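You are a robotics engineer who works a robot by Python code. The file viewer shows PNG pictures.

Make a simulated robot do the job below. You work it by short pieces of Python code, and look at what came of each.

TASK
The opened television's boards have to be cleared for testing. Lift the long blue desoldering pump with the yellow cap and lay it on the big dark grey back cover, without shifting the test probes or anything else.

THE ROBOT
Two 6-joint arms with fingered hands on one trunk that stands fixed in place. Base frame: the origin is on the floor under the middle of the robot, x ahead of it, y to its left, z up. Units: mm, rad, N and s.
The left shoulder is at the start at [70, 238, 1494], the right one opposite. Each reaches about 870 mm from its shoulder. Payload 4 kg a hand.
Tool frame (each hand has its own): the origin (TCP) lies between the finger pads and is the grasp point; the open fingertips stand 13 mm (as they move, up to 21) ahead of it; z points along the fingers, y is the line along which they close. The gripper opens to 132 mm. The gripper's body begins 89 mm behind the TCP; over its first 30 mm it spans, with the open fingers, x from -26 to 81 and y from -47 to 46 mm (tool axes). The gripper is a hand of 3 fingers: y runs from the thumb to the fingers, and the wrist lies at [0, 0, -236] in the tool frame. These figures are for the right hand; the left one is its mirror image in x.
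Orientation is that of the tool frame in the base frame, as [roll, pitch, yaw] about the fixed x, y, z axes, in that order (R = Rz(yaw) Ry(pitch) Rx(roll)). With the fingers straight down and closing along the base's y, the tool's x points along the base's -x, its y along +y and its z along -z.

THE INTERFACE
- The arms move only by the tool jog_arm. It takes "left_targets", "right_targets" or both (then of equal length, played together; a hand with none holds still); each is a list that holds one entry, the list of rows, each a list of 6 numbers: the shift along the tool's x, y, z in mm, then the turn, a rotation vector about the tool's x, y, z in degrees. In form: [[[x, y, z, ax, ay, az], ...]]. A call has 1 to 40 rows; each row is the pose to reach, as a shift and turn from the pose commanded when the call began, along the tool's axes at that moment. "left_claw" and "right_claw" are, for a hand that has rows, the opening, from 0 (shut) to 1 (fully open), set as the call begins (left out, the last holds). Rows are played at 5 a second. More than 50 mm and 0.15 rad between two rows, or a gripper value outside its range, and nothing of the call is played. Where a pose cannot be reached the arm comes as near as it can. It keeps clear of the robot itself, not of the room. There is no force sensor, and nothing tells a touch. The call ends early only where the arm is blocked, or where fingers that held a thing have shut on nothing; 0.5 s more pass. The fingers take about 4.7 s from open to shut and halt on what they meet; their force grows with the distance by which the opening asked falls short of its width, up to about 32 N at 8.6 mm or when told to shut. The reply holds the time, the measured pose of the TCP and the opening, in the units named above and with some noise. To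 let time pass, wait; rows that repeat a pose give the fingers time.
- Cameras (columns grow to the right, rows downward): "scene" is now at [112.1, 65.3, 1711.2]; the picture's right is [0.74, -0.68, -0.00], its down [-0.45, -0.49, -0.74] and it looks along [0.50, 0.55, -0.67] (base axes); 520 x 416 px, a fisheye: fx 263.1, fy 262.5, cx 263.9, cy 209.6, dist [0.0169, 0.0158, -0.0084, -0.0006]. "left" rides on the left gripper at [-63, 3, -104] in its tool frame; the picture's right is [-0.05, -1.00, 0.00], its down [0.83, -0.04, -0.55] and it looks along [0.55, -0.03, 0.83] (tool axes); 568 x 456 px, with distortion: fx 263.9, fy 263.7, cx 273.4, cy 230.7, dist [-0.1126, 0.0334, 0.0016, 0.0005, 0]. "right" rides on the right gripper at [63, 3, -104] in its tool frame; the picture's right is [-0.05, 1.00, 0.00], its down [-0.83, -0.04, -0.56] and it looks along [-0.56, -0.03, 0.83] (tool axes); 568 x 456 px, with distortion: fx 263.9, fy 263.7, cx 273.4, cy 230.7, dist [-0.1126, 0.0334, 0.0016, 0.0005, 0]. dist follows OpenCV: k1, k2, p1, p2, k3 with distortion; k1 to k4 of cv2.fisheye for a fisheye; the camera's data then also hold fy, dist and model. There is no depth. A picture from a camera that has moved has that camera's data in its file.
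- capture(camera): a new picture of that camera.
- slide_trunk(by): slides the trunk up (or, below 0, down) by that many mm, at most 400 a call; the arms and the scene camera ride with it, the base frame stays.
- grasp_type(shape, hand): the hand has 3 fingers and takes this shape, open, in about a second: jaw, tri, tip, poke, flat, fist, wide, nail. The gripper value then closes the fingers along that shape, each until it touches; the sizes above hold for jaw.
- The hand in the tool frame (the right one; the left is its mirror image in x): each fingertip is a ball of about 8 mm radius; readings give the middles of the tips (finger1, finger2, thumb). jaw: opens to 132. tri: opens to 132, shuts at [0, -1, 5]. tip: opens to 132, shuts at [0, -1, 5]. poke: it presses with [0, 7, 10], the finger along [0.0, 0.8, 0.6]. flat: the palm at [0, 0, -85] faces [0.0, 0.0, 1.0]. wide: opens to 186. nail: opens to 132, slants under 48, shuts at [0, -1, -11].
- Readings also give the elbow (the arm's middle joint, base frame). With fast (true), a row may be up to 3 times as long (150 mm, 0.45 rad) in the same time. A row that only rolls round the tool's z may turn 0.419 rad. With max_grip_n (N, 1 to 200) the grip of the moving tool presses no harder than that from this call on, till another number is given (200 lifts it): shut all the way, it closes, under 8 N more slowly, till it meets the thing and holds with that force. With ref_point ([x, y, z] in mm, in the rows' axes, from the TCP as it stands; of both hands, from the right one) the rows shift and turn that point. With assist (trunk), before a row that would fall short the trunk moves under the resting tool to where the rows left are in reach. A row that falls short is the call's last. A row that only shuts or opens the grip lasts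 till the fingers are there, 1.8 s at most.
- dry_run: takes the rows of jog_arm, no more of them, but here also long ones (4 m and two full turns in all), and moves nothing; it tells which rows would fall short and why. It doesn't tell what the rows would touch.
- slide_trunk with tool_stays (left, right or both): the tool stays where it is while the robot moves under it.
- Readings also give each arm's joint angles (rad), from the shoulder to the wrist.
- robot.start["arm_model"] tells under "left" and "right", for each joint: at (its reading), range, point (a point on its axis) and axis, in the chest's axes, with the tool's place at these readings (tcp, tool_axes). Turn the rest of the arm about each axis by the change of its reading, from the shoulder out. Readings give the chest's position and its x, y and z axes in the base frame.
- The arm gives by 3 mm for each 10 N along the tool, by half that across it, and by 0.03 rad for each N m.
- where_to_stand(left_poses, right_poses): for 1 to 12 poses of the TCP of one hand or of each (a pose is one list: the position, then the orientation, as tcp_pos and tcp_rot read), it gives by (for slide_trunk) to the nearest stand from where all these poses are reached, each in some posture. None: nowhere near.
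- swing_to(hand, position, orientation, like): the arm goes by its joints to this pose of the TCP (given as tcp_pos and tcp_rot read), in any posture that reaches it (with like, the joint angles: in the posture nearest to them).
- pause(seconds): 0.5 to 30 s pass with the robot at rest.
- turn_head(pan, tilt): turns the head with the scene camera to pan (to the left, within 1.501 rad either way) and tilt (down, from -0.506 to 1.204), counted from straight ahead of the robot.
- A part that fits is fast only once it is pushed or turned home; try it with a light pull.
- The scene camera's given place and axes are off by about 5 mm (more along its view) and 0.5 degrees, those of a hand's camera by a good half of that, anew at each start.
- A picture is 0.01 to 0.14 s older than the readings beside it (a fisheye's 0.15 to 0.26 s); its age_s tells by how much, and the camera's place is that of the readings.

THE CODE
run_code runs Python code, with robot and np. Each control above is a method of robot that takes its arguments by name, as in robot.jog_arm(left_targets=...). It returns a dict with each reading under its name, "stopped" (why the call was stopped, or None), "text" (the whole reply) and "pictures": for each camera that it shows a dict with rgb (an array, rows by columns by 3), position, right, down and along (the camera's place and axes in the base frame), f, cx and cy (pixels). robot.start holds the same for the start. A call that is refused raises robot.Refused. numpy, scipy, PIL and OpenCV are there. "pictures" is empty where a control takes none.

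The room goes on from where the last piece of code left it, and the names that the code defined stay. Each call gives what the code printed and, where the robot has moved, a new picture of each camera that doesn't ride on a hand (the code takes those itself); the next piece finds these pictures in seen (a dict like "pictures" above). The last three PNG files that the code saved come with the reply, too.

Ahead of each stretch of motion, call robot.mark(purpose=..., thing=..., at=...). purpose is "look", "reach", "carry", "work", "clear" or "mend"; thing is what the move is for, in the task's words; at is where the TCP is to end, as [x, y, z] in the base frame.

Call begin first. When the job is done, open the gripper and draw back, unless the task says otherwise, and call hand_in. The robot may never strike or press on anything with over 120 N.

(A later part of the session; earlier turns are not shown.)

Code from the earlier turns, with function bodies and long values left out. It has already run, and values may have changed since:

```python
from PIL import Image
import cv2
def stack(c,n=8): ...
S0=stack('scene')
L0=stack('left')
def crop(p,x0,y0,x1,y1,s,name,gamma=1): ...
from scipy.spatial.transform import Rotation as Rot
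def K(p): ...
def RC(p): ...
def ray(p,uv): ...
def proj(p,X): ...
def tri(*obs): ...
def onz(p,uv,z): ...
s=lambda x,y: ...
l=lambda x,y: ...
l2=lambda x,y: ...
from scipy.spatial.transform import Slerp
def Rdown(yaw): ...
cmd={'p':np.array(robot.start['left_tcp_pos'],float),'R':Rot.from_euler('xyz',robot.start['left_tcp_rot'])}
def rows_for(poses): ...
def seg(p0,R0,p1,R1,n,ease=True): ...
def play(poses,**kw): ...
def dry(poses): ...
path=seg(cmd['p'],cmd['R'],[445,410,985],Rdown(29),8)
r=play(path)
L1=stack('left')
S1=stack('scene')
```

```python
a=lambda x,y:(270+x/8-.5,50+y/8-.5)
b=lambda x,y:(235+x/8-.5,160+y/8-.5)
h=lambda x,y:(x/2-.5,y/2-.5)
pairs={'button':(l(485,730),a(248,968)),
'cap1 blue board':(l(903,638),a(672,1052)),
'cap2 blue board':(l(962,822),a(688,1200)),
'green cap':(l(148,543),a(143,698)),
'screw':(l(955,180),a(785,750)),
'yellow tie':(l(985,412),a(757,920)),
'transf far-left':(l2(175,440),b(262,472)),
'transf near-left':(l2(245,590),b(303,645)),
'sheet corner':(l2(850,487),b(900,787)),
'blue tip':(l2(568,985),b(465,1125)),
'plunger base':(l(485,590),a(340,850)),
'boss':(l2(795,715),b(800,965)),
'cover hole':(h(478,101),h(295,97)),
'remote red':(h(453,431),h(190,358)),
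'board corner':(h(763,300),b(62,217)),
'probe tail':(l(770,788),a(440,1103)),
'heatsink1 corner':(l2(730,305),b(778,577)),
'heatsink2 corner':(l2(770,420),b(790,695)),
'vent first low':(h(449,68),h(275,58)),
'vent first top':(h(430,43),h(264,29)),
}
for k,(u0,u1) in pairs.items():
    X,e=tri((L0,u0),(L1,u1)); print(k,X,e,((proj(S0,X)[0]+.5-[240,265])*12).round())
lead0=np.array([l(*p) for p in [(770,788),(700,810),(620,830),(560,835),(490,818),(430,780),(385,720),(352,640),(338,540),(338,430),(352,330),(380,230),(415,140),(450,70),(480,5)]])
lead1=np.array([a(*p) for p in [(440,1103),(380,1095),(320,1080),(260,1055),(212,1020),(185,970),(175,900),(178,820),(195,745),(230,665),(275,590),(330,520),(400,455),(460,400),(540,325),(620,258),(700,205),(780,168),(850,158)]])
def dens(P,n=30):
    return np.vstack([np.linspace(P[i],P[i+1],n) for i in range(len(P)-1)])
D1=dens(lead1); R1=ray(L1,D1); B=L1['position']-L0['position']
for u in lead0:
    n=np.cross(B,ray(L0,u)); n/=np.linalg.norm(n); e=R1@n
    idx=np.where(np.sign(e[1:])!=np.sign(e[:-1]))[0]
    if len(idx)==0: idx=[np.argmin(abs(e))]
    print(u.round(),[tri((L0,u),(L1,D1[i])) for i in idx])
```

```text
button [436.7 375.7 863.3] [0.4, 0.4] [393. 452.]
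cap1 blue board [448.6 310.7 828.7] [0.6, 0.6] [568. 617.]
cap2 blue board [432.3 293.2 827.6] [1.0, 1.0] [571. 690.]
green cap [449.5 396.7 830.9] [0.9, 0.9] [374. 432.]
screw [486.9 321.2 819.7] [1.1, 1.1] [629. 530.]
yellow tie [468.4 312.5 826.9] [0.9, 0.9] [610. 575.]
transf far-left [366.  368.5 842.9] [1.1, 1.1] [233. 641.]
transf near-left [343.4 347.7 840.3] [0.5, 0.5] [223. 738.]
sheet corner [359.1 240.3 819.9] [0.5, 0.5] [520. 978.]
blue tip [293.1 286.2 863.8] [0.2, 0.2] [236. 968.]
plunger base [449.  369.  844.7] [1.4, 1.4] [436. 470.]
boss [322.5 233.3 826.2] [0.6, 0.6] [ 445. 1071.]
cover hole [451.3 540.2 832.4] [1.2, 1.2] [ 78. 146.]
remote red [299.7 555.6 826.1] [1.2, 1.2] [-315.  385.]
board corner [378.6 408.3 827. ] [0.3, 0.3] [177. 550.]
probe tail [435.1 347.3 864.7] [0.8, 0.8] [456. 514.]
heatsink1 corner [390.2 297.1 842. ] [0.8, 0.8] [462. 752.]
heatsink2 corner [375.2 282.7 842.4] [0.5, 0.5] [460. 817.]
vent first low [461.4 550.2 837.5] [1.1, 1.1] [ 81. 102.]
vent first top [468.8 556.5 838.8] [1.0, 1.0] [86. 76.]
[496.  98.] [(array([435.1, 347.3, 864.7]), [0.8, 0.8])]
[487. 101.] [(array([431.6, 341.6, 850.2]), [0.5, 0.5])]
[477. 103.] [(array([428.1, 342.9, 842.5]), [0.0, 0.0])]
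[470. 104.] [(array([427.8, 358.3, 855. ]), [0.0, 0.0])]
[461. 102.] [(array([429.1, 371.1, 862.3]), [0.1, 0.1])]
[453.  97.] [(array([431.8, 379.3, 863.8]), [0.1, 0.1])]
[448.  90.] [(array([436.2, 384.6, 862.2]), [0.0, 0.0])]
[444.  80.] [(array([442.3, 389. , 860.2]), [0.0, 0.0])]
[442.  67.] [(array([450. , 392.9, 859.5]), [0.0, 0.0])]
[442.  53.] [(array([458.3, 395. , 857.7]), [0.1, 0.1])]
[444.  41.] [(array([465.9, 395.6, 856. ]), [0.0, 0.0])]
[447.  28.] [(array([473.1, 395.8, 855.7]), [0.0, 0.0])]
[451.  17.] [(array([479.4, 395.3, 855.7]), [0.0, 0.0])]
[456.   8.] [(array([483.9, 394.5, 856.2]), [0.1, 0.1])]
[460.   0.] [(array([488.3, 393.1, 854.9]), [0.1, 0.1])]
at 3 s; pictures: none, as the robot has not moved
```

```python
from scipy import ndimage as ndi
def blueness(p):
    im=p['rgb'].astype(float); return (im[...,2]-np.maximum(im[...,0],im[...,1]))/(im[...,2]+20)
def edges(p,X,u):
    # outline rays on both sides of the axis point X
    v=X-p['position']; v-=u*(v@u); v/=np.linalg.norm(v); w=np.cross(u,v)
    t=np.arange(-30,30.01,.1); pts=X+t[:,None]*w; uv=proj(p,pts)
    val=ndi.map_coordinates(blueness(p),[uv[:,1],uv[:,0]],order=1)
    i=np.where(val>0.42)[0]
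    if len(i)==0: return None
    return pts[i[0]],pts[i[-1]]
A0=np.array([293.1,286.2,863.8]);u=np.array([449,369,844.7])-A0;u/=np.linalg.norm(u)
def fit_axis(views,A0,u,ss):
    res=[]
    for s_ in ss:
        X=A0+u*s_; rows=[];rhs=[]
        for p in views:
            e=edges(p,X,u)
            if e is None: continue
            for k,E in enumerate(e):
                n=np.cross(u,E-p['position']);n/=np.linalg.norm(n)
                if n@(e[1-k]-E)<0:n=-n
                rows.append(np.r_[n,-1]);rhs.append(n@E)
        if len(rows)<4: continue
        rows.append(np.r_[u,0]);rhs.append(u@X)
        sol=np.linalg.lstsq(np.array(rows),np.array(rhs),rcond=None)[0]
        res.append(np.r_[s_,sol])
    return np.array(res)
np.set_printoptions(suppress=True,precision=2,linewidth=150)
F=fit_axis([L0,L1],A0,u,range(5,230,8));print(F)
```

```text
[[  5.   297.23 289.7  866.15   7.83]
 [ 13.   304.96 291.64 863.39   9.04]
 [ 21.   311.72 297.17 868.14   9.43]
 [ 29.   318.09 302.24 867.7   11.41]
 [ 37.   325.99 302.77 860.15  12.58]
 [ 45.   333.24 306.21 859.87  12.93]
 [ 53.   339.51 312.21 862.68  12.07]
 [ 61.   346.6  315.23 859.31  12.06]
 [ 69.   353.38 319.52 858.8   12.09]
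 [ 77.   360.58 322.78 857.37  12.79]
 [ 85.   367.54 327.62 860.76  12.89]
 [ 93.   374.81 330.49 858.24  12.47]
 [101.   382.05 333.55 856.19  12.53]
 [109.   388.91 337.59 855.34  12.55]
 [117.   395.35 342.97 856.89  13.32]
 [125.   402.41 346.21 854.18  13.17]
 [133.   409.43 349.66 852.09  12.91]
 [141.   416.79 357.53 871.9   16.77]
 [149.   423.23 357.91 851.69  16.63]
 [157.   430.26 363.28 858.03  19.76]
 [165.   440.44 357.58 842.03  17.19]
 [173.   444.91 366.21 841.6   18.08]
 [181.   451.98 371.15 846.34   7.34]
 [189.   458.72 375.81 847.12   6.74]
 [197.   465.87 379.18 845.79   6.66]
 [205.   473.07 382.98 846.58   6.4 ]
 [213.   480.31 385.73 843.26   6.19]
 [221.   487.01 390.22 843.12   6.  ]]
at 3 s; pictures: none, as the robot has not moved
```

```python
c=lambda x,y:(215+x/10-.5+3.2,215+y/10-.5+1.3)   # shifted by the offset seen between the cameras
for k,(x,y) in {'top near-left':(150,600),'top near-right':(1240,615),'far-right':(1170,170),'far-left':(180,150),'label c':(675,310),'recess far-left':(592,460),'recess far-right':(1078,465),'recess near-left':(592,600),'cap':(682,615),'cap end':(690,590)}.items():
    print(k,onz(S0,c(x,y),838))
good=F[[0,1,4,5,6,7,8,9,10,11,12,13,14,15,16,18,22,23,24,25,26,27]]
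co=np.polyfit(good[:,0],good[:,1:4],1);u=co[0]/np.linalg.norm(co[0]);A0=co[1];print(A0,u,np.degrees(np.arctan2(u[1],u[0])),np.degrees(np.arcsin(u[2])))
def Rt(yaw,pitch=0,roll=0): return Rot.from_euler('ZYX',[yaw,pitch,roll],degrees=True)*Rot.from_matrix(np.diag([-1,1,-1.]))
def pose6(p,R): return list(map(float,np.r_[p,R.as_euler('xyz')]))
G=A0+u*112;print(G)
for pl,yaw in [([600,545,858],-43),([580,560,858],-30),([560,560,858],-15),([560,560,858],0)]:
    print(pl,yaw,robot.where_to_stand(left_poses=[pose6(G,Rt(28,6)),pose6(pl,Rt(yaw)),pose6(np.array(pl)+[0,0,70],Rt(yaw))])['text'])
print(robot.where_to_stand(left_poses=[pose6(G,Rt(28,6))])['text'])
```

```text
top near-left [412.3 575.3 838. ]
top near-right [722.5 270.  838. ]
far-right [900.3 440.4 838. ]
far-left [574.9 760.9 838. ]
label c [673.1 541.  838. ]
recess far-left [590.1 507.7 838. ]
recess far-right [734.5 365.2 838. ]
recess near-left [541.5 458.  838. ]
cap [562.2 428.6 838. ]
cap end [573.1 434.8 838. ]
[293.2  286.56 866.15] [ 0.88  0.47 -0.1 ] 28.246637193992708 -5.789851168738656
[391.36 339.3  854.85]
[600, 545, 858] -43 by: None
[580, 560, 858] -30 by: -400.0
[560, 560, 858] -15 by: -300.0
[560, 560, 858] 0 by: -300.0
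by: -100.0
at 3 s; pictures: scene
```

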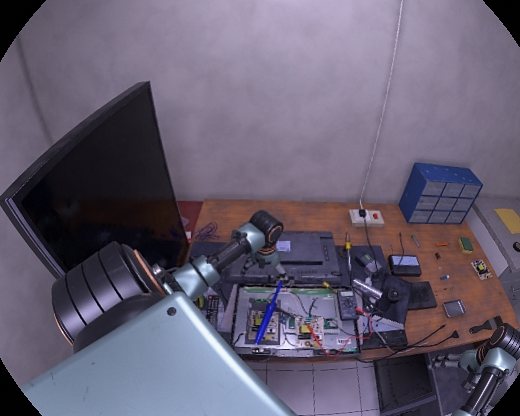

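```python
from scipy.optimize import least_squares
AM=robot.start['arm_model']['left']
CH=np.array(robot.start['chest position']);CA=np.array(robot.start['chest axes']).T
def fk(q,dz=0):
    R=np.eye(3);t=np.zeros(3);pts=[]
    for i in range(7):
        p=np.array(AM['point'][i]);pts.append(R@p+t)
        Ri=Rot.from_rotvec(np.array(AM['axis'][i])*(q[i]-AM['at'][i])).as_matrix()
        t=t+R@(p-Ri@p);R=R@Ri
    W=lambda x:CA@x+CH+[0,0,dz]
    return W(R@np.array(AM['tcp'])+t),CA@R@np.array(AM['tool_axes']).T,[W(x) for x in pts]
ii=[0,1,3,4,5,6];rng=np.array(AM['range'])[ii]
def ik(p,R,dz,q0=None):
    q0=np.array(r['left_joint angles'] if q0 is None else q0)
    def f(x):
        q=np.zeros(7);q[ii]=x;P_,R_,_=fk(q,dz)
        return np.r_[P_-p,300*(Rot.from_matrix(R_)*R.inv()).as_rotvec()]
    o=least_squares(f,np.clip(q0[ii],rng[:,0]+.01,rng[:,1]-.01),bounds=(rng[:,0],rng[:,1]))
    q=np.zeros(7);q[ii]=o.x
    return q,round(float(np.linalg.norm(o.fun)),1),fk(q,dz)[2][3].round()
for dz in [0,-100,-150,-200]:
    print('dz',dz,'grasp',ik(G,Rt(28,6),dz))
    for pl,yaw,roll in [([585,547,856],-20,0),([585,547,856],-20,10),([600,560,856],-32,10),([561,565,856],0,0)]:
        print('  ',pl,yaw,roll,Rt(yaw,0,roll).as_matrix()[:,2],ik(np.array(pl),Rt(yaw,0,roll),dz))
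R0=stack('right')
print('table edge',[onz(R0,h(*p),795) for p in [(300,725),(570,490),(800,300),(1100,30)]])
print('monitor corners rays',[ (onz(S0,p,z)) for p,z in [((181,245),850),((149,83),1350),((149,83),1450)]])
```

```text
dz 0 grasp (array([ 0.04,  0.26,  0.  ,  1.3 ,  0.31, -1.45,  1.98]), 0.0, array([ 113.,  321., 1187.]))
   [585, 547, 856] -20 0 [ 0.  0. -1.] (array([ 0.78,  0.44,  0.  ,  0.19,  0.35, -0.92,  0.72]), 71.5, array([ 295.,  373., 1309.]))
   [585, 547, 856] -20 10 [ 0.06  0.16 -0.98] (array([ 0.77,  0.4 ,  0.  ,  0.19,  0.18, -0.82,  0.85]), 52.9, array([ 297.,  362., 1303.]))
   [600, 560, 856] -32 10 [ 0.09  0.15 -0.98] (array([ 0.77,  0.41,  0.  ,  0.19,  0.22, -0.79,  0.6 ]), 63.6, array([ 296.,  367., 1305.]))
   [561, 565, 856] 0 0 [ 0.  0. -1.] (array([ 0.76,  0.47,  0.  ,  0.19,  0.39, -0.93,  1.03]), 64.0, array([ 288.,  383., 1307.]))
dz -100 grasp (array([-0.01,  0.36,  0.  ,  1.66,  0.41, -1.74,  2.1 ]), 0.0, array([  96.,  351., 1094.]))
   [585, 547, 856] -20 0 [ 0.  0. -1.] (array([ 0.93,  0.48,  0.  ,  0.19,  0.3 , -1.13,  0.71]), 27.7, array([ 315.,  385., 1247.]))
   [585, 547, 856] -20 10 [ 0.06  0.16 -0.98] (array([ 0.92,  0.43,  0.  ,  0.19,  0.14, -1.03,  0.82]), 6.4, array([ 319.,  373., 1241.]))
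   [600, 560, 856] -32 10 [ 0.09  0.15 -0.98] (array([ 0.92,  0.45,  0.  ,  0.19,  0.19, -0.99,  0.58]), 17.3, array([ 317.,  378., 1243.]))
   [561, 565, 856] 0 0 [ 0.  0. -1.] (array([ 0.91,  0.52,  0.  ,  0.19,  0.33, -1.14,  1.02]), 19.8, array([ 308.,  396., 1246.]))
dz -150 grasp (array([-0.  ,  0.42,  0.  ,  1.8 ,  0.49, -1.87,  2.17]), 0.0, array([  99.,  368., 1051.]))
   [585, 547, 856] -20 0 [ 0.  0. -1.] (array([ 1.01,  0.5 ,  0.  ,  0.19,  0.27, -1.24,  0.71]), 10.3, array([ 324.,  390., 1219.]))
   [585, 547, 856] -20 10 [ 0.06  0.16 -0.98] (array([ 0.76,  0.47,  0.  ,  0.62,  0.21, -1.32,  0.86]), 0.0, array([ 288.,  384., 1158.]))
   [600, 560, 856] -32 10 [ 0.09  0.15 -0.98] (array([ 0.93,  0.47,  0.  ,  0.32,  0.19, -1.16,  0.58]), 0.0, array([ 316.,  384., 1198.]))
   [561, 565, 856] 0 0 [ 0.  0. -1.] (array([ 0.99,  0.54,  0.  ,  0.19,  0.3 , -1.25,  1.01]), 2.4, array([ 316.,  402., 1218.]))
dz -200 grasp (array([ 0.03,  0.48,  0.  ,  1.91,  0.58, -1.98,  2.25]), 0.0, array([ 108.,  387., 1012.]))
   [585, 547, 856] -20 0 [ 0.  0. -1.] (array([ 0.95,  0.52,  0.  ,  0.44,  0.3 , -1.46,  0.75]), 0.0, array([ 313.,  398., 1157.]))
   [585, 547, 856] -20 10 [ 0.06  0.16 -0.98] (array([ 0.71,  0.51,  0.  ,  0.84,  0.24, -1.5 ,  0.89]), 0.0, array([ 276.,  394., 1103.]))
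   [600, 560, 856] -32 10 [ 0.09  0.15 -0.98] (array([ 0.8 ,  0.51,  0.  ,  0.69,  0.25, -1.41,  0.63]), 0.0, array([ 291.,  396., 1122.]))
   [561, 565, 856] 0 0 [ 0.  0. -1.] (array([ 0.82,  0.58,  0.  ,  0.62,  0.39, -1.53,  1.11]), 0.0, array([ 285.,  414., 1133.]))
table edge [array([1084.2, -574.4,  795. ]), array([ 735. , -229.4,  795. ]), array([586.8, -72.8, 795. ]), array([445.9,  60.4, 795. ])]
monitor corners rays [array([333. , 845.9, 850. ]), array([ 657.5, 1720. , 1350. ]), array([ 506.5, 1261.9, 1450. ])]
at 3 s; pictures: none, as the robot has not moved
```

```python
RG=Rt(28.2,5.8)
pre=G-RG.apply([0,0,60])
robot.mark(purpose='reach',thing='blue desoldering pump',at=list(map(float,pre)))
r=play(seg(cmd['p'],cmd['R'],pre,RG,11),left_claw=0.42)
print(r['left_fingertips'])
L2=stack('left')
crop(L2,0,0,568,456,2,'l.png',0.9)
crop(L2,220,0,460,160,6,'l2.png',0.8)
```

```text
stopped None t 5.2 pos [395.9, 340.8, 915.0] rot [-3.14, -0.093, -2.645] w 54.9 cmd [396.7 342.2 914.5]
[[-12.1, 34.1, 4.4], [12.6, 35.2, 4.8], [0.0, -36.7, 4.8]]
at 5 s; pictures: scene, l.png, l2.png
```

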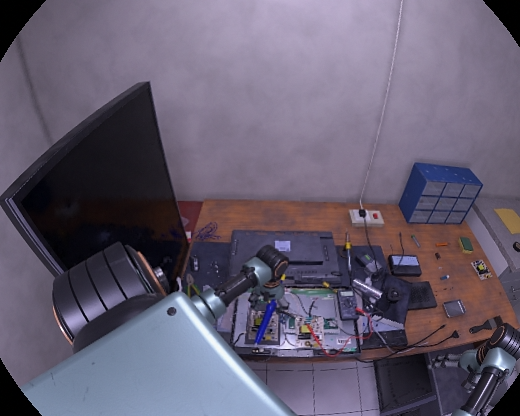

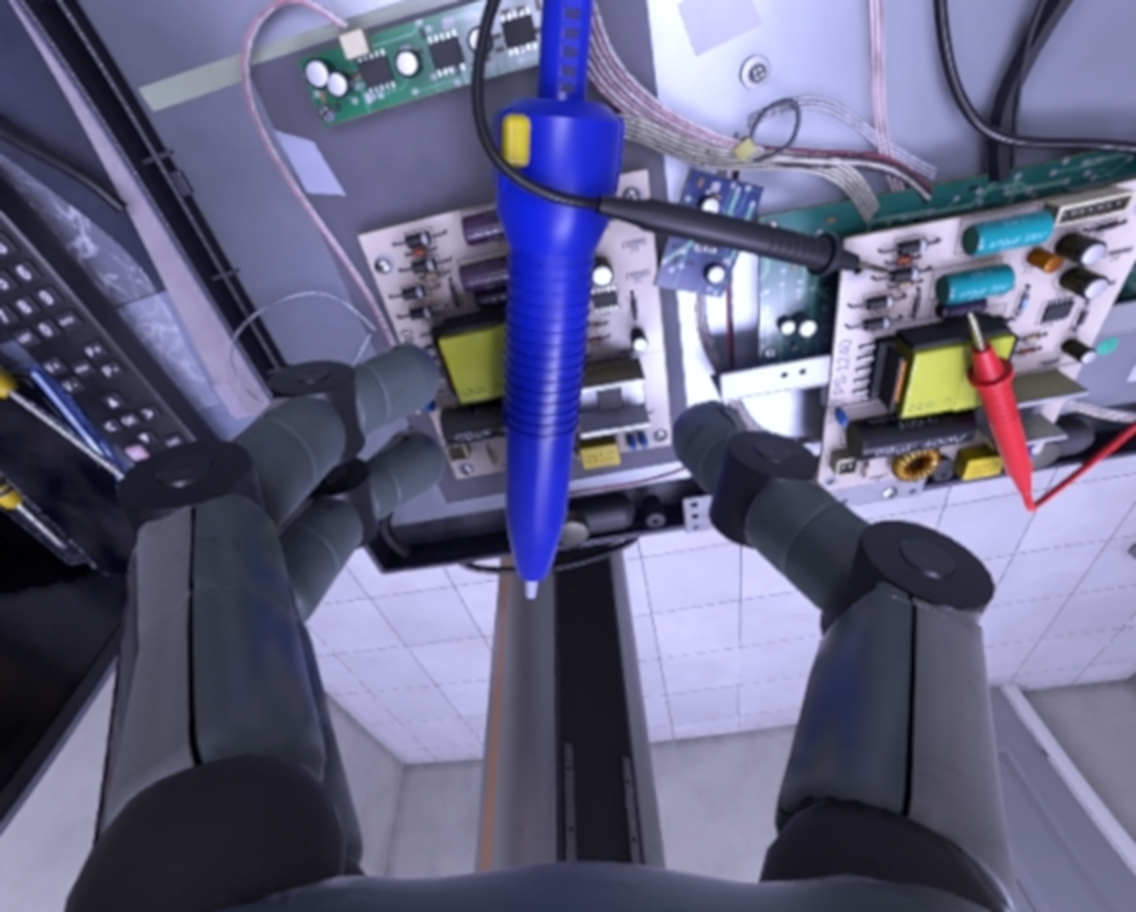

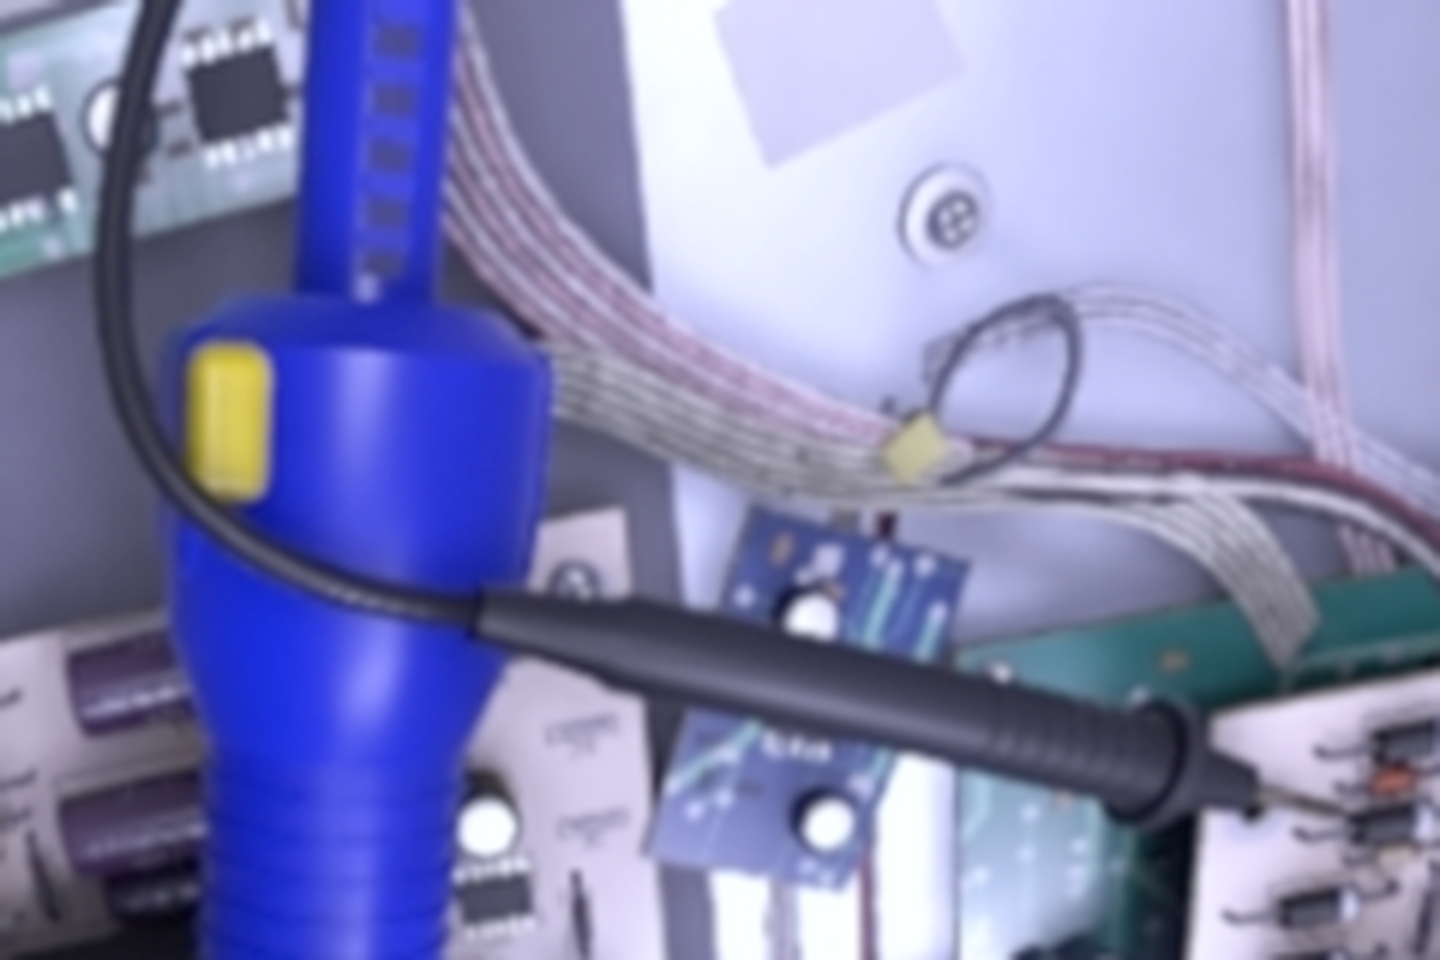

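```python
d=lambda x,y:(220+x/6-.5,y/6-.5)
t3={'button':d(230,420),'cap2 blue board':d(828,822),'screw':d(952,218),'yellow tie':d(915,450),'transf far-left':h(438,337),'transf near-left':h(459,406),'blue tip':h(531,578),'boss':h(655,519),'board corner':h(359,235),'heatsink1 corner':h(644,377),'heatsink2 corner':h(647,422)}
for k,v in t3.items(): print(k,tri((L0,pairs[k][0]),(L1,pairs[k][1]),(L2,v)),tri((L1,pairs[k][1]),(L2,v)))
print('probe tail',tri((L0,l(770,788)),(L1,a(440,1103)),(L2,d(480,613))),tri((L1,a(440,1103)),(L2,d(480,613))))
print('probe collar',tri((L1,a(960,1178)),(L2,d(1165,762))))
print('probe nose',tri((L1,a(1040,1190)),(L2,d(1260,795))))
print('cap right of the pump',tri((L0,l2(682,225)),(L1,b(770,497)),(L2,h(640,345))))
print('cap2 right of the pump',tri((L1,b(685,338)),(L2,d(488,825))))
lead2=np.array([d(*p) for p in [(480,613),(420,607),(350,595),(290,572),(230,535),(175,480),(135,410),(117,330),(115,230),(128,120),(160,5)]])
D2=dens(lead2)
for nm,p_,ld in [('L0',L0,lead0),('L1',L1,lead1[:10])]:
  R2=ray(L2,D2); B=L2['position']-p_['position']
  for uu in ld:
    n=np.cross(B,ray(p_,uu)); n/=np.linalg.norm(n); e=R2@n
    idx=np.where(np.sign(e[1:])!=np.sign(e[:-1]))[0]
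    out=[]
    for i in idx:
        X=tri((p_,uu),(L2,D2[i]))[0]; v=RG.inv().apply(X-A0)*[-1,1,-1]; out.append((X,v.round(1)))
    print(nm,out)
F2=fit_axis([L0,L1,L2],A0,u,range(5,200,8));print(np.c_[F2,RG.inv().apply(F2[:,1:4]-A0)*[-1,1,-1]])
```

```text
button (array([437. , 375.6, 863.1]), [0.6, 0.3, 0.5]) (array([437.1, 375.6, 862.6]), [0.3, 0.3])
cap2 blue board (array([432.6, 293.2, 827.7]), [1.3, 0.8, 0.6]) (array([432.8, 292.4, 825.4]), [0.3, 0.3])
screw (array([487.2, 322.3, 821.5]), [1.5, 0.8, 0.8]) (array([487.9, 322.4, 821.1]), [0.2, 0.2])
yellow tie (array([468.7, 312.6, 827.2]), [1.1, 0.7, 0.5]) (array([469.2, 312.1, 825.4]), [0.3, 0.3])
transf far-left (array([365.9, 368.2, 842.4]), [1.2, 1.1, 0.1]) (array([364.9, 368. , 839.4]), [0.4, 0.4])
transf near-left (array([344.1, 348.9, 842.3]), [0.3, 0.9, 0.6]) (array([346.5, 349.8, 845.8]), [0.7, 0.7])
blue tip (array([293.5, 286.7, 864.7]), [0.5, 0.2, 0.6]) (array([296.1, 288.3, 867.7]), [0.3, 0.3])
boss (array([322.1, 232.3, 825.2]), [0.7, 0.5, 0.3]) (array([319.4, 229.1, 820.6]), [0.2, 0.2])
board corner (array([378.4, 407.9, 825.8]), [0.5, 0.4, 0.4]) (array([377.8, 408.1, 824. ]), [0.2, 0.2])
heatsink1 corner (array([389.8, 295.5, 840.1]), [0.9, 0.9, 0.6]) (array([385.1, 289.1, 827.4]), [0.3, 0.3])
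heatsink2 corner (array([375.2, 282.3, 842. ]), [0.6, 0.4, 0.3]) (array([372.9, 279.4, 836.7]), [0.0, 0.0])
probe tail (array([435.7, 348.9, 866.8]), [1.2, 0.8, 0.6]) (array([436.5, 349.5, 868.1]), [0.4, 0.4])
probe collar (array([460.5, 278.7, 850.8]), [0.3, 0.3])
probe nose (array([464.2, 263.1, 844.1]), [0.6, 0.6])
cap right of the pump (array([397.9, 302.4, 834.6]), [0.5, 0.6, 0.5])
cap2 right of the pump (array([413.3, 330.3, 838.1]), [0.4, 0.4])
L0 [(array([434.9, 355.9, 876. ]), array([155.8,  -5.9,  25.7])), (array([435.8, 373.1, 897. ]), array([162.6,   8.9,  47.5]))]
L0 []
L0 []
L0 []
L0 [(array([427.3, 352.1, 834.6]), array([151.6,  -5.6, -16.3])), (array([429. , 369.8, 860.3]), array([158.8,   9.2,  10.3]))]
L0 [(array([431.8, 378.8, 862.9]), array([165.2,  15.8,  13.5]))]
L0 [(array([436.2, 384.8, 862.5]), array([171.9,  19. ,  13.8]))]
L0 [(array([442.3, 389.2, 860.5]), array([179.6,  20. ,  12.6]))]
L0 [(array([450. , 392.6, 859. ]), array([188.1,  19.4,  11.9]))]
L0 [(array([458.4, 394.7, 857.1]), array([196.6,  17.2,  10.9]))]
L0 []
L0 []
L0 []
L0 []
L0 []
L1 []
L1 [(array([433. , 354.4, 864.8]), array([154.6,  -6.3,  14.3])), (array([455. , 384.7, 943.4]), array([180.2,  10. ,  96. ]))]
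L1 [(array([430.3, 360.9, 863.3]), array([155.4,   0.7,  12.9])), (array([449.5, 384.3, 929.3]), array([176.6,  12.3,  81.4]))]
L1 [(array([430.1, 369.7, 866.5]), array([159.1,   8.6,  16.5])), (array([441.8, 382.3, 906.1]), array([171.3,  14.2,  57.6]))]
L1 []
L1 [(array([426.8, 376. , 841. ]), array([161.7,  15.7,  -8.9])), (array([429.5, 378.4, 850.4]), array([164.3,  16.5,   0.9]))]
L1 [(array([404.2, 354.1, 723.6]), array([ 143.5,    7.1, -128.7])), (array([439. , 387.1, 862.2]), array([175.5,  19.7,  13.9]))]
L1 [(array([369.1, 314.3, 504.3]), array([ 116.2,  -11.4, -351.9])), (array([445.9, 391.2, 858.5]), array([183.9,  20.1,  11. ]))]
L1 [(array([290.5, 212.1, -36. ]), array([  53.8,  -64.3, -901.3])), (array([453.5, 393.9, 856.6]), array([192. ,  18.8,   9.9]))]
L1 []
[[  5.   297.49 288.54 863.16   7.53   5.    -0.28  -2.5 ]
 [ 13.   305.05 291.24 862.09   9.    13.    -1.48  -2.76]
 [ 21.   311.88 296.64 867.35   9.66  21.     0.05   3.34]
 [ 29.   318.6  300.33 863.64  11.    29.     0.13   0.42]
 [ 37.   325.81 303.31 860.88  12.6   37.    -0.65  -1.54]
 [ 45.   333.24 306.17 859.48  12.85  45.    -1.64  -2.13]
 [ 53.   339.76 311.39 861.21  12.21  53.    -0.12   0.41]
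 [ 61.   346.82 314.56 858.02  12.23  61.    -0.67  -1.98]
 [ 69.   353.72 318.5  857.03  12.24  69.    -0.45  -2.16]
 [ 77.   360.56 322.35 855.17  12.98  77.    -0.29  -3.21]
 [ 85.   367.75 326.7  858.65  13.44  85.     0.15   1.09]
 [ 93.   375.03 329.76 856.86  12.78  93.    -0.6    0.11]
 [101.   382.11 333.3  855.55  12.78 101.    -0.82  -0.39]
 [109.   389.06 337.15 854.62  12.67 109.    -0.72  -0.52]
 [117.   395.7  341.53 853.43  13.28 117.     0.    -0.9 ]
 [125.   402.63 345.34 852.12  13.46 125.     0.09  -1.4 ]
 [133.   409.63 349.1  851.19  13.   133.     0.1   -1.52]
 [141.   417.6  354.81 867.82  15.54 141.     1.36  16.  ]
 [149.   423.69 356.91 851.22  16.74 149.     0.33   0.12]
 [157.   430.85 361.11 853.72  18.86 157.     0.65   3.45]
 [165.   440.4  358.12 843.42  15.86 165.01  -6.5   -6.08]
 [173.   444.86 366.56 842.28  18.3  173.    -1.17  -6.42]
 [181.   452.1  370.89 846.05   7.21 181.    -0.76  -1.81]
 [189.   458.99 374.86 845.17   6.71 189.    -0.53  -1.89]
 [197.   466.05 378.59 844.64   6.55 197.    -0.58  -1.61]]
at 5 s; pictures: none, as the robot has not moved
```

```python
def PF(s_,left,up): return A0+RG.apply([-s_,left,-up])
def ball(im,p,X,rad,sc,col):
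    v=X-p['position'];v/=np.linalg.norm(v);e1=np.cross(v,[1,0,0]);e1/=np.linalg.norm(e1);e2=np.cross(v,e1)
    t=np.linspace(0,2*np.pi,40);uv=(proj(p,X+rad*(np.cos(t)[:,None]*e1+np.sin(t)[:,None]*e2))+.5)*sc
    cv2.polylines(im,[uv.round().astype(np.int32)],True,col,1,cv2.LINE_AA)
im=cv2.resize((255*(L2['rgb']/255.)**.7).astype(np.uint8),None,fx=6,fy=6,interpolation=cv2.INTER_CUBIC)
rr=[robot.capture(camera='left') for i in range(6)]
print(rr[0].keys())
Rm=Rot.from_euler('xyz',r['left_tcp_rot']);pm=np.array(r['left_tcp_pos'])
for t in r['left_fingertips']: ball(im,L2,pm+Rm.apply(t),8,6,(0,255,0))
for s_,lf in [(106,21),(130,21),(118,-21)]: ball(im,L2,PF(s_,lf,-2.5),8,6,(255,255,0))
for s_,lf in [(106,35),(130,35),(118,-36)]: ball(im,L2,PF(s_,lf,-2.5),8,6,(255,0,0))
Image.fromarray(im[60*6:270*6,150*6:400*6]).save('l.png')
```

```text
dict_keys(['stopped', 'text', 'taken', 'pictures'])
at 5 s; pictures: l.png
```

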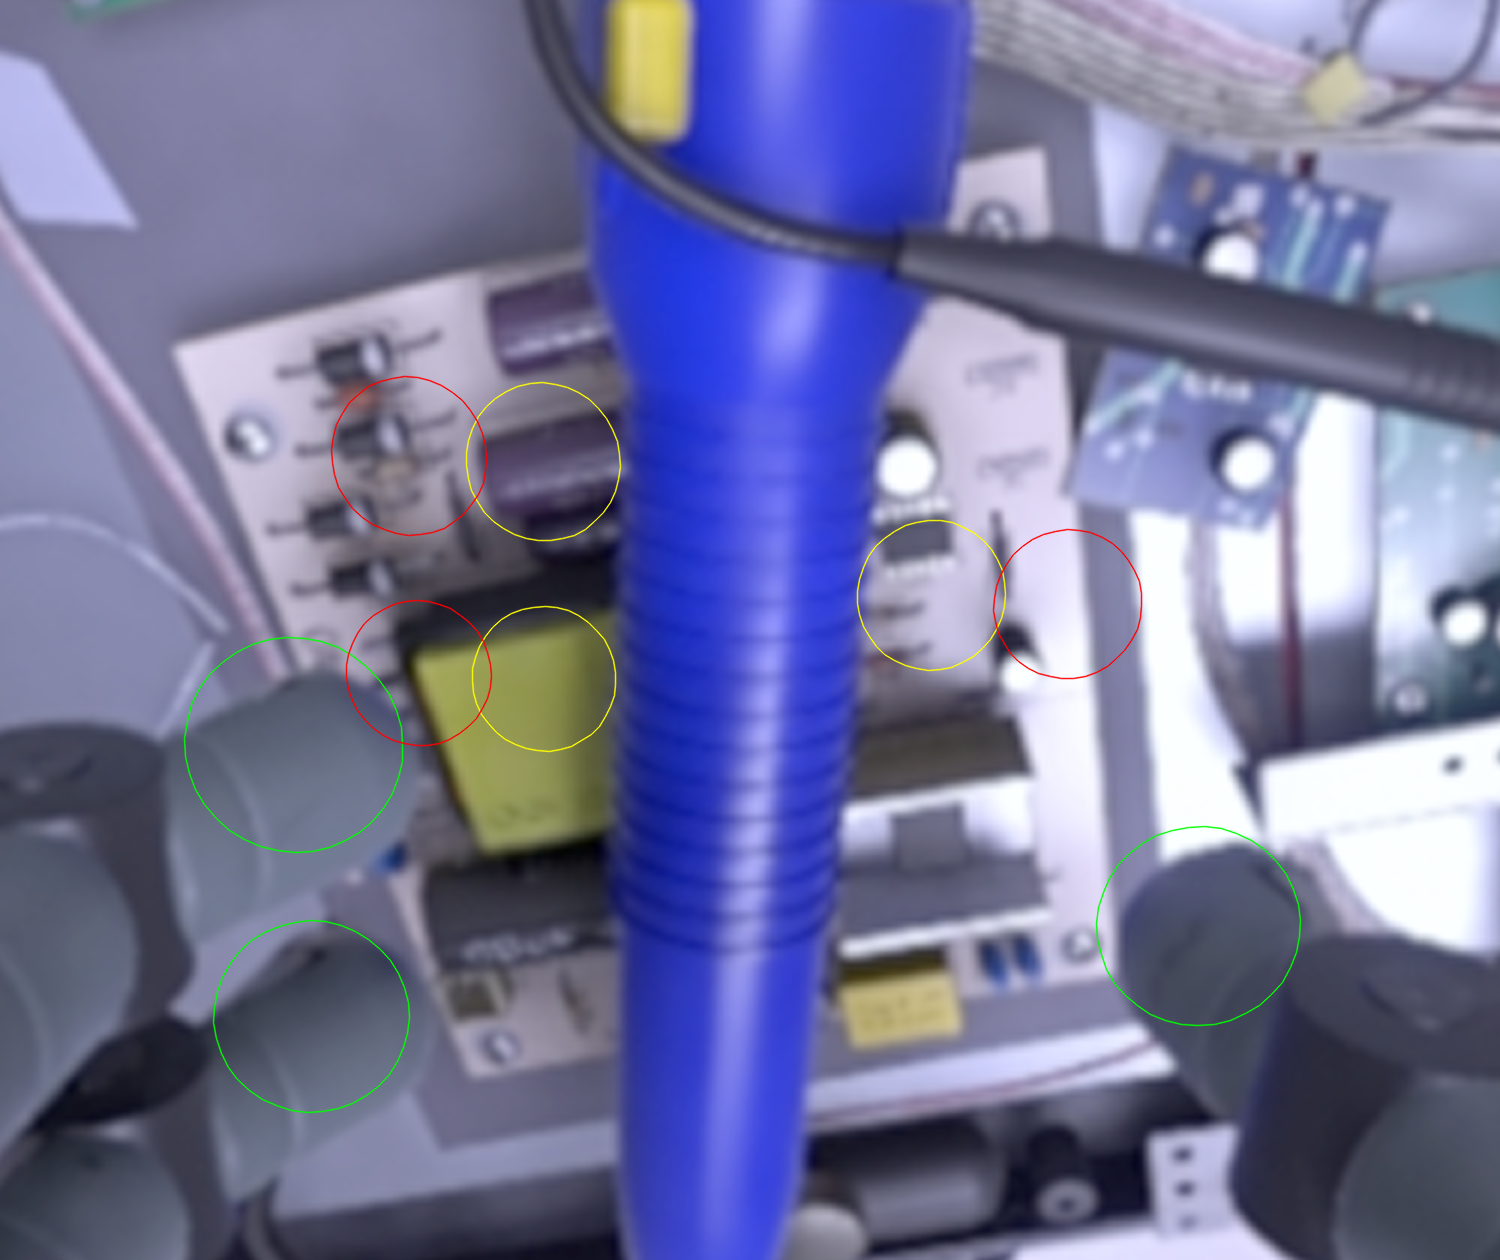

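```python
G=PF(120,2.3,1.5);print(G)
robot.mark(purpose='reach',thing='blue desoldering pump',at=list(map(float,G)))
r=play(seg(cmd['p'],cmd['R'],G,RG,7))
if r['stopped'] is None:
    r=play([(G,RG)],left_claw=0.0,max_grip_n=20)
print(r['text'])
L3=stack('left')
crop(L3,0,0,568,456,2,'l.png',0.8)
S3=stack('scene')
crop(S3,220,255,360,365,9,'s.png',0.8)
```

```text
[397.46 345.07 855.51]
stopped None t 6.9 pos [396.5, 343.5, 856.2] rot [-3.14, -0.1, -2.65] w 54.9 cmd [397.5 345.1 855.5]
stopped None t 9.9 pos [396.1, 343.9, 856.0] rot [3.141, -0.1, -2.65] w 21.4 cmd [397.5 345.1 855.5]
time: 9.9
left_tcp_pos: [396.1, 343.9, 856.0]
left_tcp_rot: [3.141, -0.1, -2.65]
left_width: 21.4
left_shape: jaw
left_fingertips: [[-11.8, 18.6, 3.9], [12.1, 17.8, 5.0], [-0.4, -16.5, 3.7]]
left_joint angles: [0.045, 0.274, 0.0, 1.302, 0.319, -1.447, 1.983]
left_elbow: [113.4, 324.7, 1187.0]
right_tcp_pos: [545.0, -236.3, 1031.0]
right_tcp_rot: [-3.14, -0.003, -3.141]
right_width: 131.9
right_shape: jaw
right_fingertips: [[11.9, 73.9, 4.4], [-12.0, 74.2, 5.4], [0.0, -75.4, 3.9]]
right_joint angles: [0.426, -0.002, 0.0, 1.412, -0.002, -1.836, -1.571]
right_elbow: [226.0, -239.6, 1213.3]
left joints allow a turn about the tool's z of: [4.887, -0.873]
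trunk travel left (down, up): [-940.0, 0.0]
chest position: [3.3, 0.8, 1494.3]
chest axes: [[1.0, 0.0, -0.002], [0.0, 1.0, -0.0004], [0.002, 0.0004, 1.0]]
head pan, tilt: [0.827, 0.731]
at 10 s; pictures: scene, l.png, s.png
```

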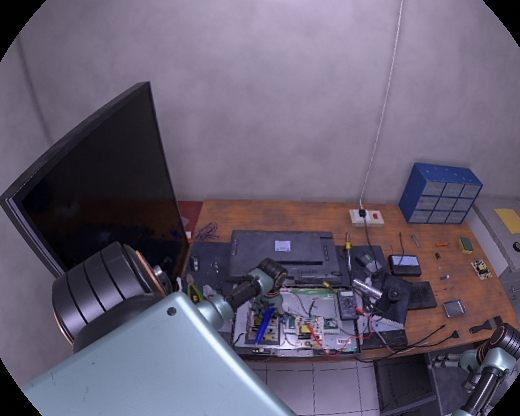

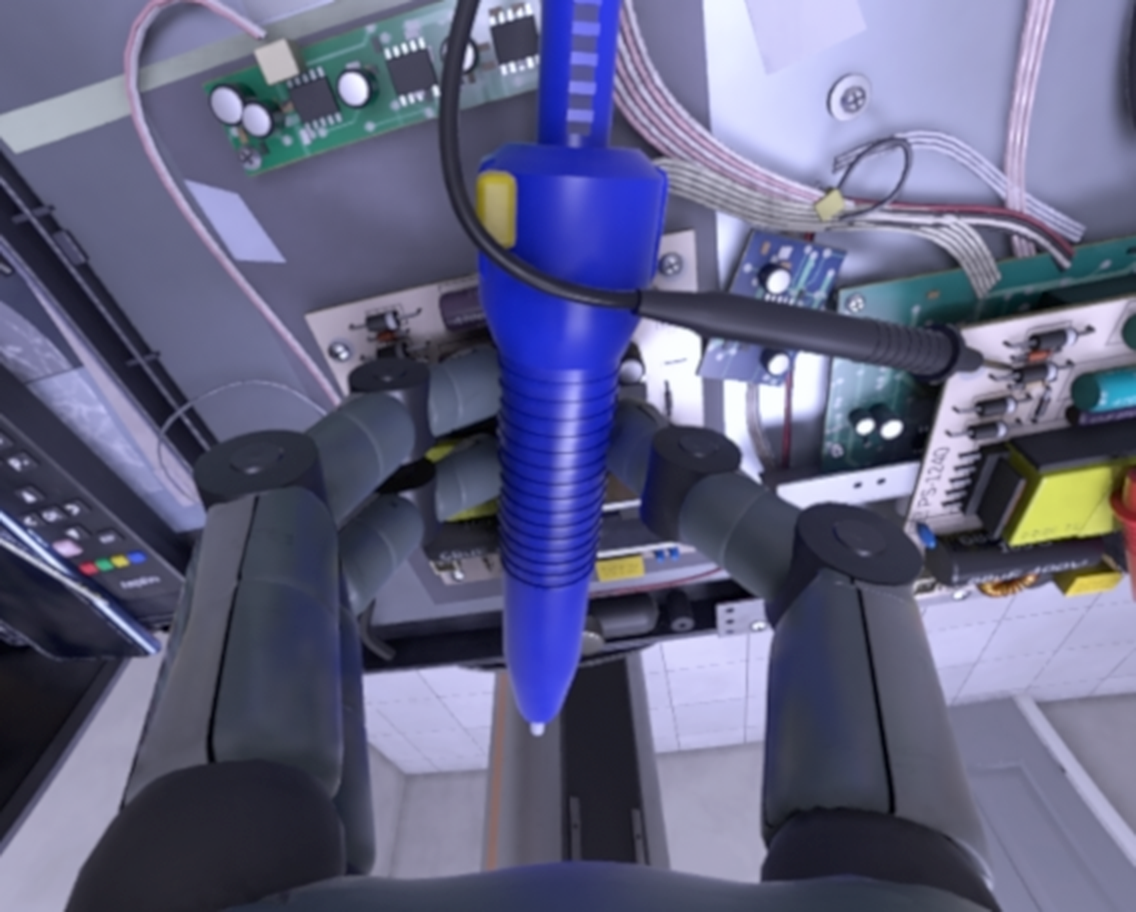

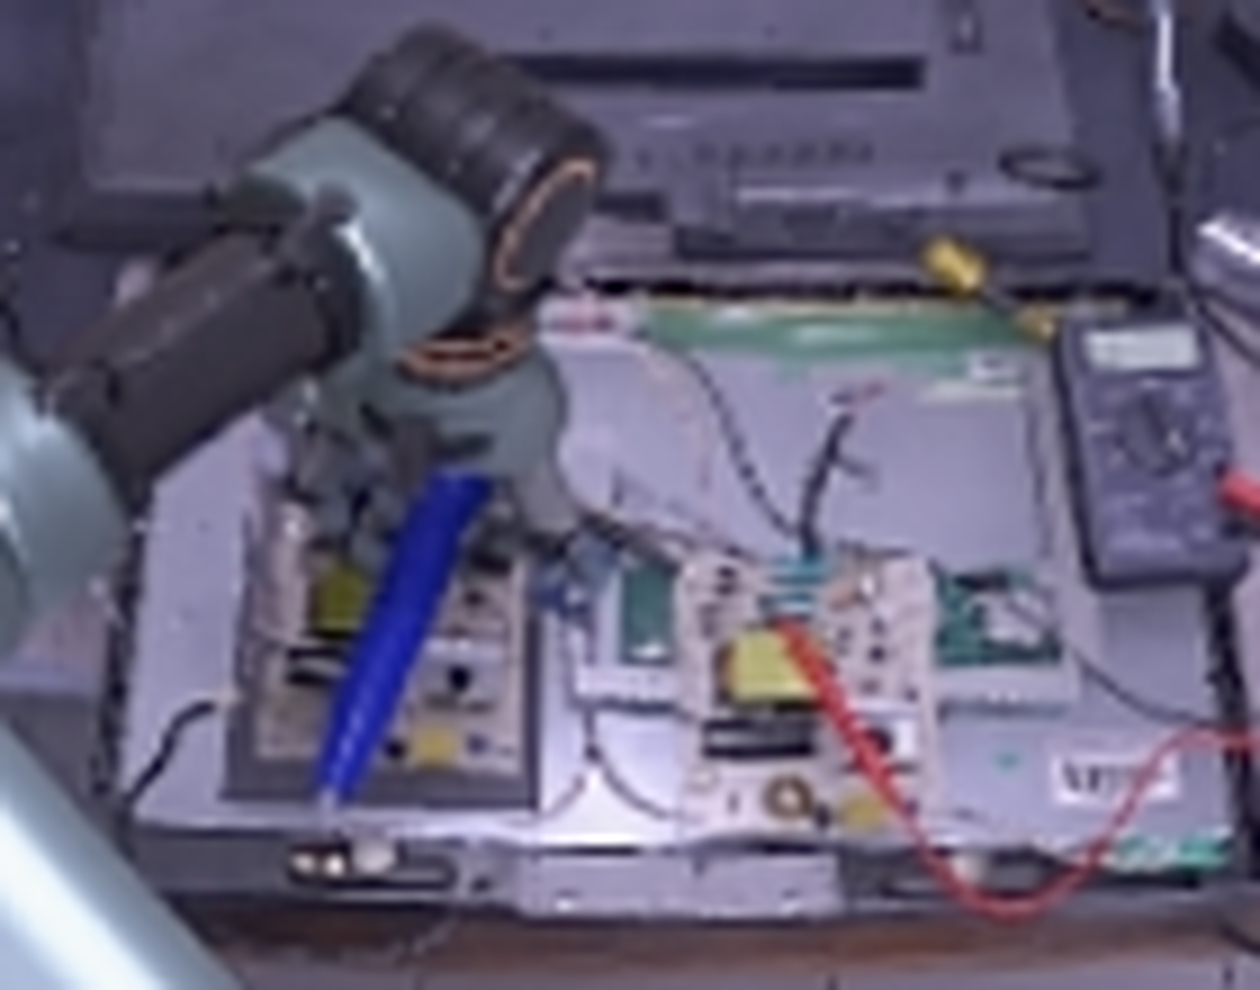

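```python
print('probe tail',tri((L1,a(440,1103)),(L2,d(480,613)),(L3,h(640,301))),tri((L2,d(480,613)),(L3,h(640,301))))
print('collar',tri((L1,a(960,1178)),(L2,d(1165,762)),(L3,h(940,354))))
print('button pred',(proj(L3,[437,375.6,863.1])+.5)*2,'tip pred',(proj(L3,[293.5,286.7,864.7])+.5)*2)
Q1=PF(122,16,3.5)
robot.mark(purpose='carry',thing='blue desoldering pump',at=list(map(float,Q1)))
r=play(seg(cmd['p'],cmd['R'],Q1,RG,5))
L4=stack('left')
crop(L4,0,0,568,456,2,'l.png',0.8)
print('tail pred',(proj(L4,[436,349,867])+.5)*2,(proj(L3,[436,349,867])+.5)*2,'collar pred',(proj(L4,[460.5,278.7,850.8])+.5)*2,(proj(L3,[460.5,278.7,850.8])+.5)*2)
crop(L4,200,0,540,230,4,'l2.png',0.7)
```

```text
probe tail (array([436.5, 349.5, 868.3]), [0.4, 0.4, 0.1]) (array([436.4, 349.6, 868.6]), [0.2, 0.2])
collar (array([460.2, 279.4, 852.3]), [0.6, 0.4, 0.9])
button pred [[508.39 207.06]] tip pred [[535.23 706.84]]
stopped None t 11.2 pos [392.6, 356.7, 856.9] rot [-3.138, -0.1, -2.65] w 21.3 cmd [392.9 358.2 857.3]
tail pred [[707.14 322.72]] [[639.46 301.43]] collar pred [[981.39 363.41]] [[941.15 347.85]]
at 11 s; pictures: scene, l.png, l2.png
```

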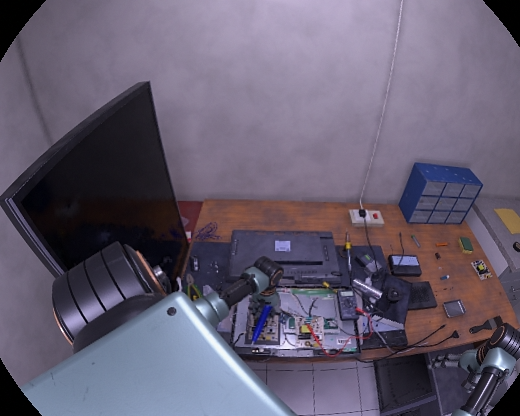

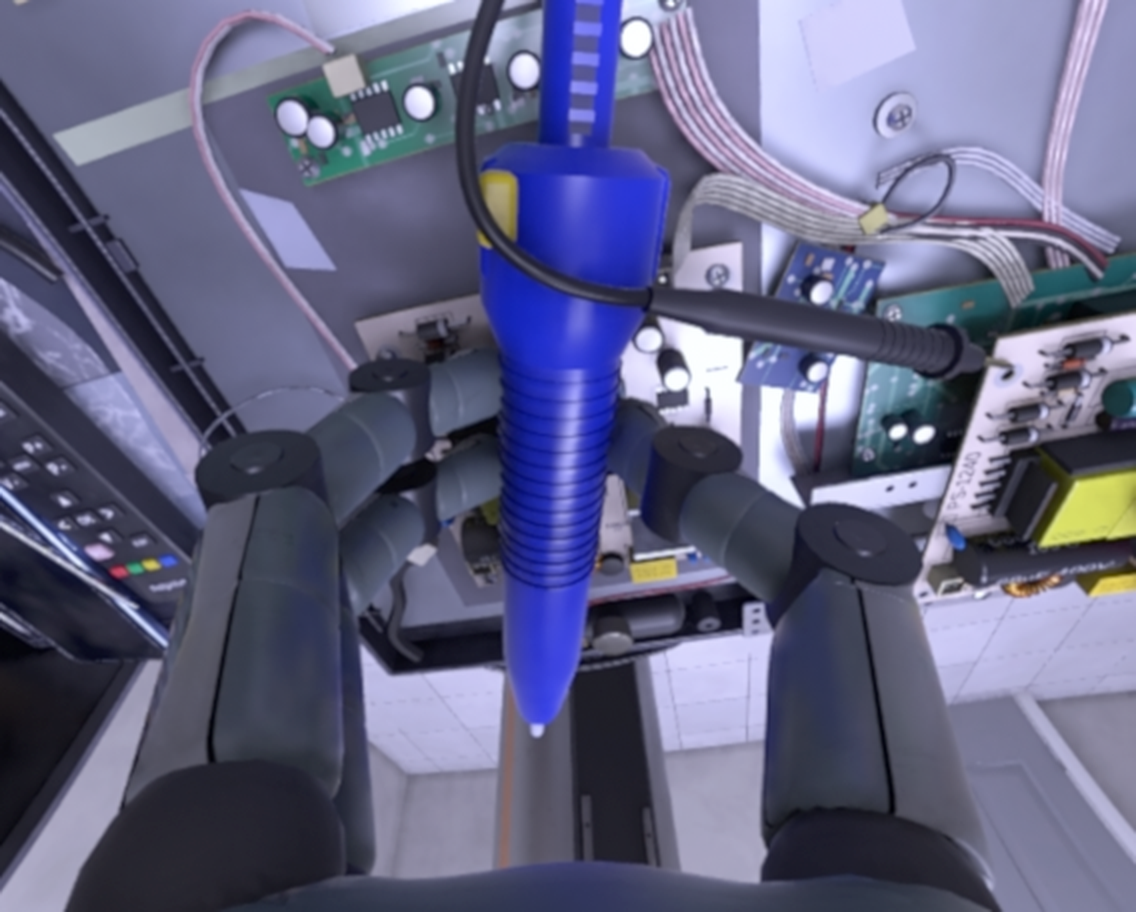

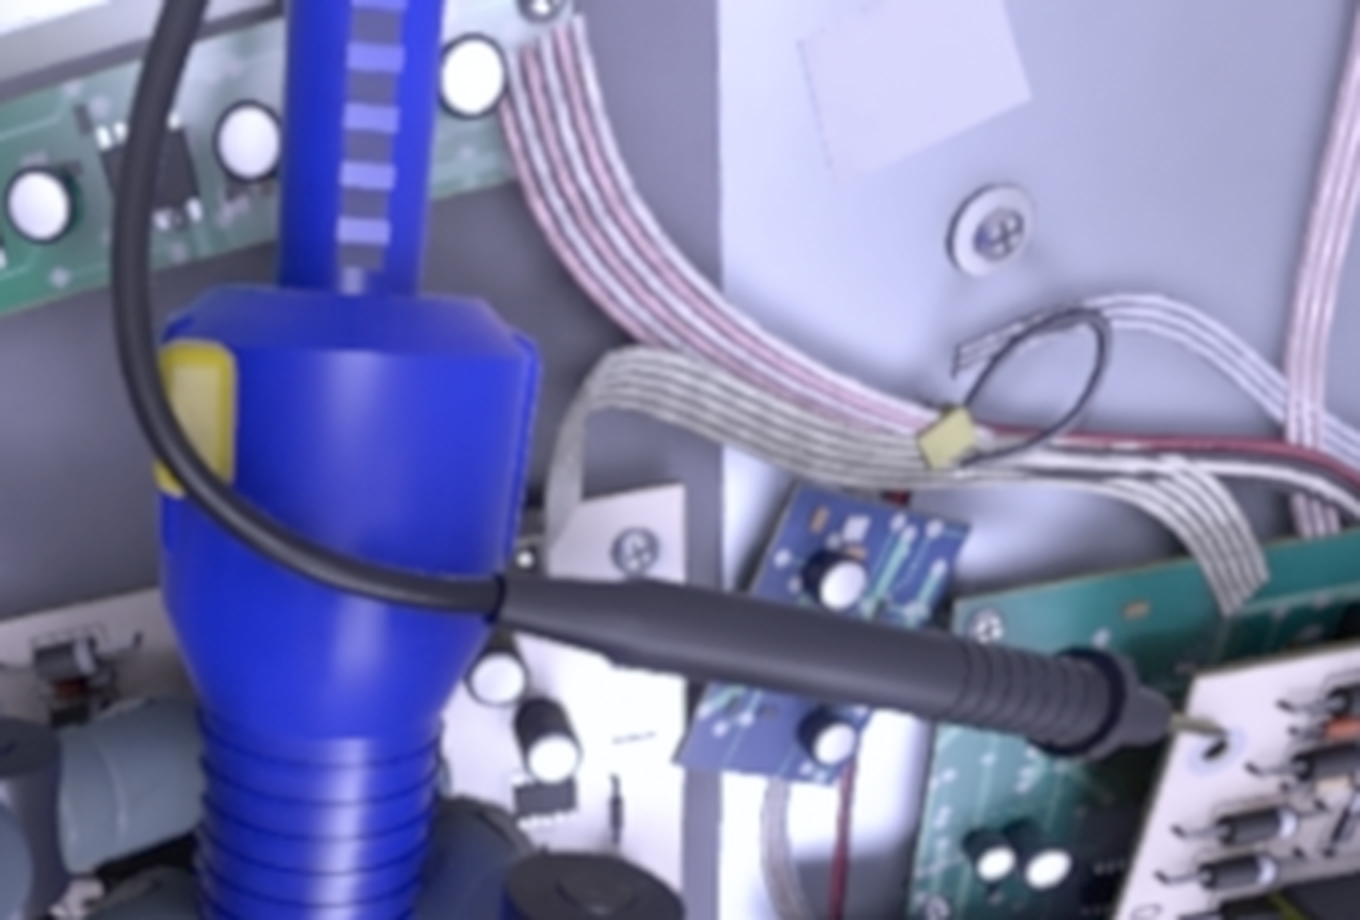

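```python
Rm=Rot.from_euler('xyz',r['left_tcp_rot']);pm=np.array(r['left_tcp_pos'])
def ontoolx(p,uv,x):
    o=Rm.inv().apply(p['position']-pm);dd=Rm.inv().apply(ray(p,uv));return (o+dd*(x-o[0])/dd[0]).round(1)
for nm,uv,x in [('thumb dist',h(693,450),-10),('thumb dist edge',h(740,458),-10),('thumb mid',h(858,538),-12),('thumb mid edge',h(920,555),-12),('f dist',h(388,374),-22),('f mid',h(257,460),-24)]:
    print(nm,ontoolx(L4,uv,x))
for roll in [0,15,30,45,55]:
    R=Rt(28.2,5.8,roll);ax=PF(122,17,9)
    print(roll,ik(ax,R,0),[ (ax+R.apply(v)).round() for v in [(0,-17,4),(0,-33,-10),(0,-55,-35)]])
crop(L3,440,130,568,230,10,'l.png',0.8)
crop(L4,440,130,568,230,10,'l2.png',0.8)
```

```text
thumb dist [-10.  -28.1 -19. ]
thumb dist edge [-10.  -36.8 -21.1]
thumb mid [-12.  -47.8 -45.7]
thumb mid edge [-12.  -56.3 -49.2]
f dist [-22.   29.7 -16.9]
f mid [-24.   38.7 -48.9]
0 (array([ 0.04,  0.31,  0.  ,  1.31,  0.36, -1.46,  1.97]), 0.0, array([ 113.,  336., 1191.])) [array([401., 344., 859.]), array([409., 331., 873.]), array([422., 313., 898.])]
15 (array([ 0.13,  0.17,  0.  ,  1.22, -0.02, -1.56,  2.01]), 0.0, array([ 141.,  293., 1185.])) [array([399., 345., 855.]), array([409., 329., 864.]), array([424., 305., 882.])]
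30 (array([ 0.24,  0.05,  0.  ,  1.02, -0.37, -1.6 ,  2.07]), 0.0, array([ 176.,  255., 1191.])) [array([398., 348., 851.]), array([408., 329., 855.]), array([424., 302., 866.])]
45 (array([ 0.43, -0.03,  0.  ,  0.6 , -0.65, -1.57,  2.23]), 0.0, array([ 231.,  228., 1216.])) [array([396., 351., 848.]), array([406., 332., 847.]), array([422., 303., 849.])]
55 (array([ 0.62, -0.06,  0.  ,  0.19, -0.78, -1.51,  2.41]), 13.8, array([ 279.,  217., 1251.])) [array([395., 353., 847.]), array([404., 334., 842.]), array([419., 305., 838.])]
at 11 s; pictures: l.png, l2.png
```

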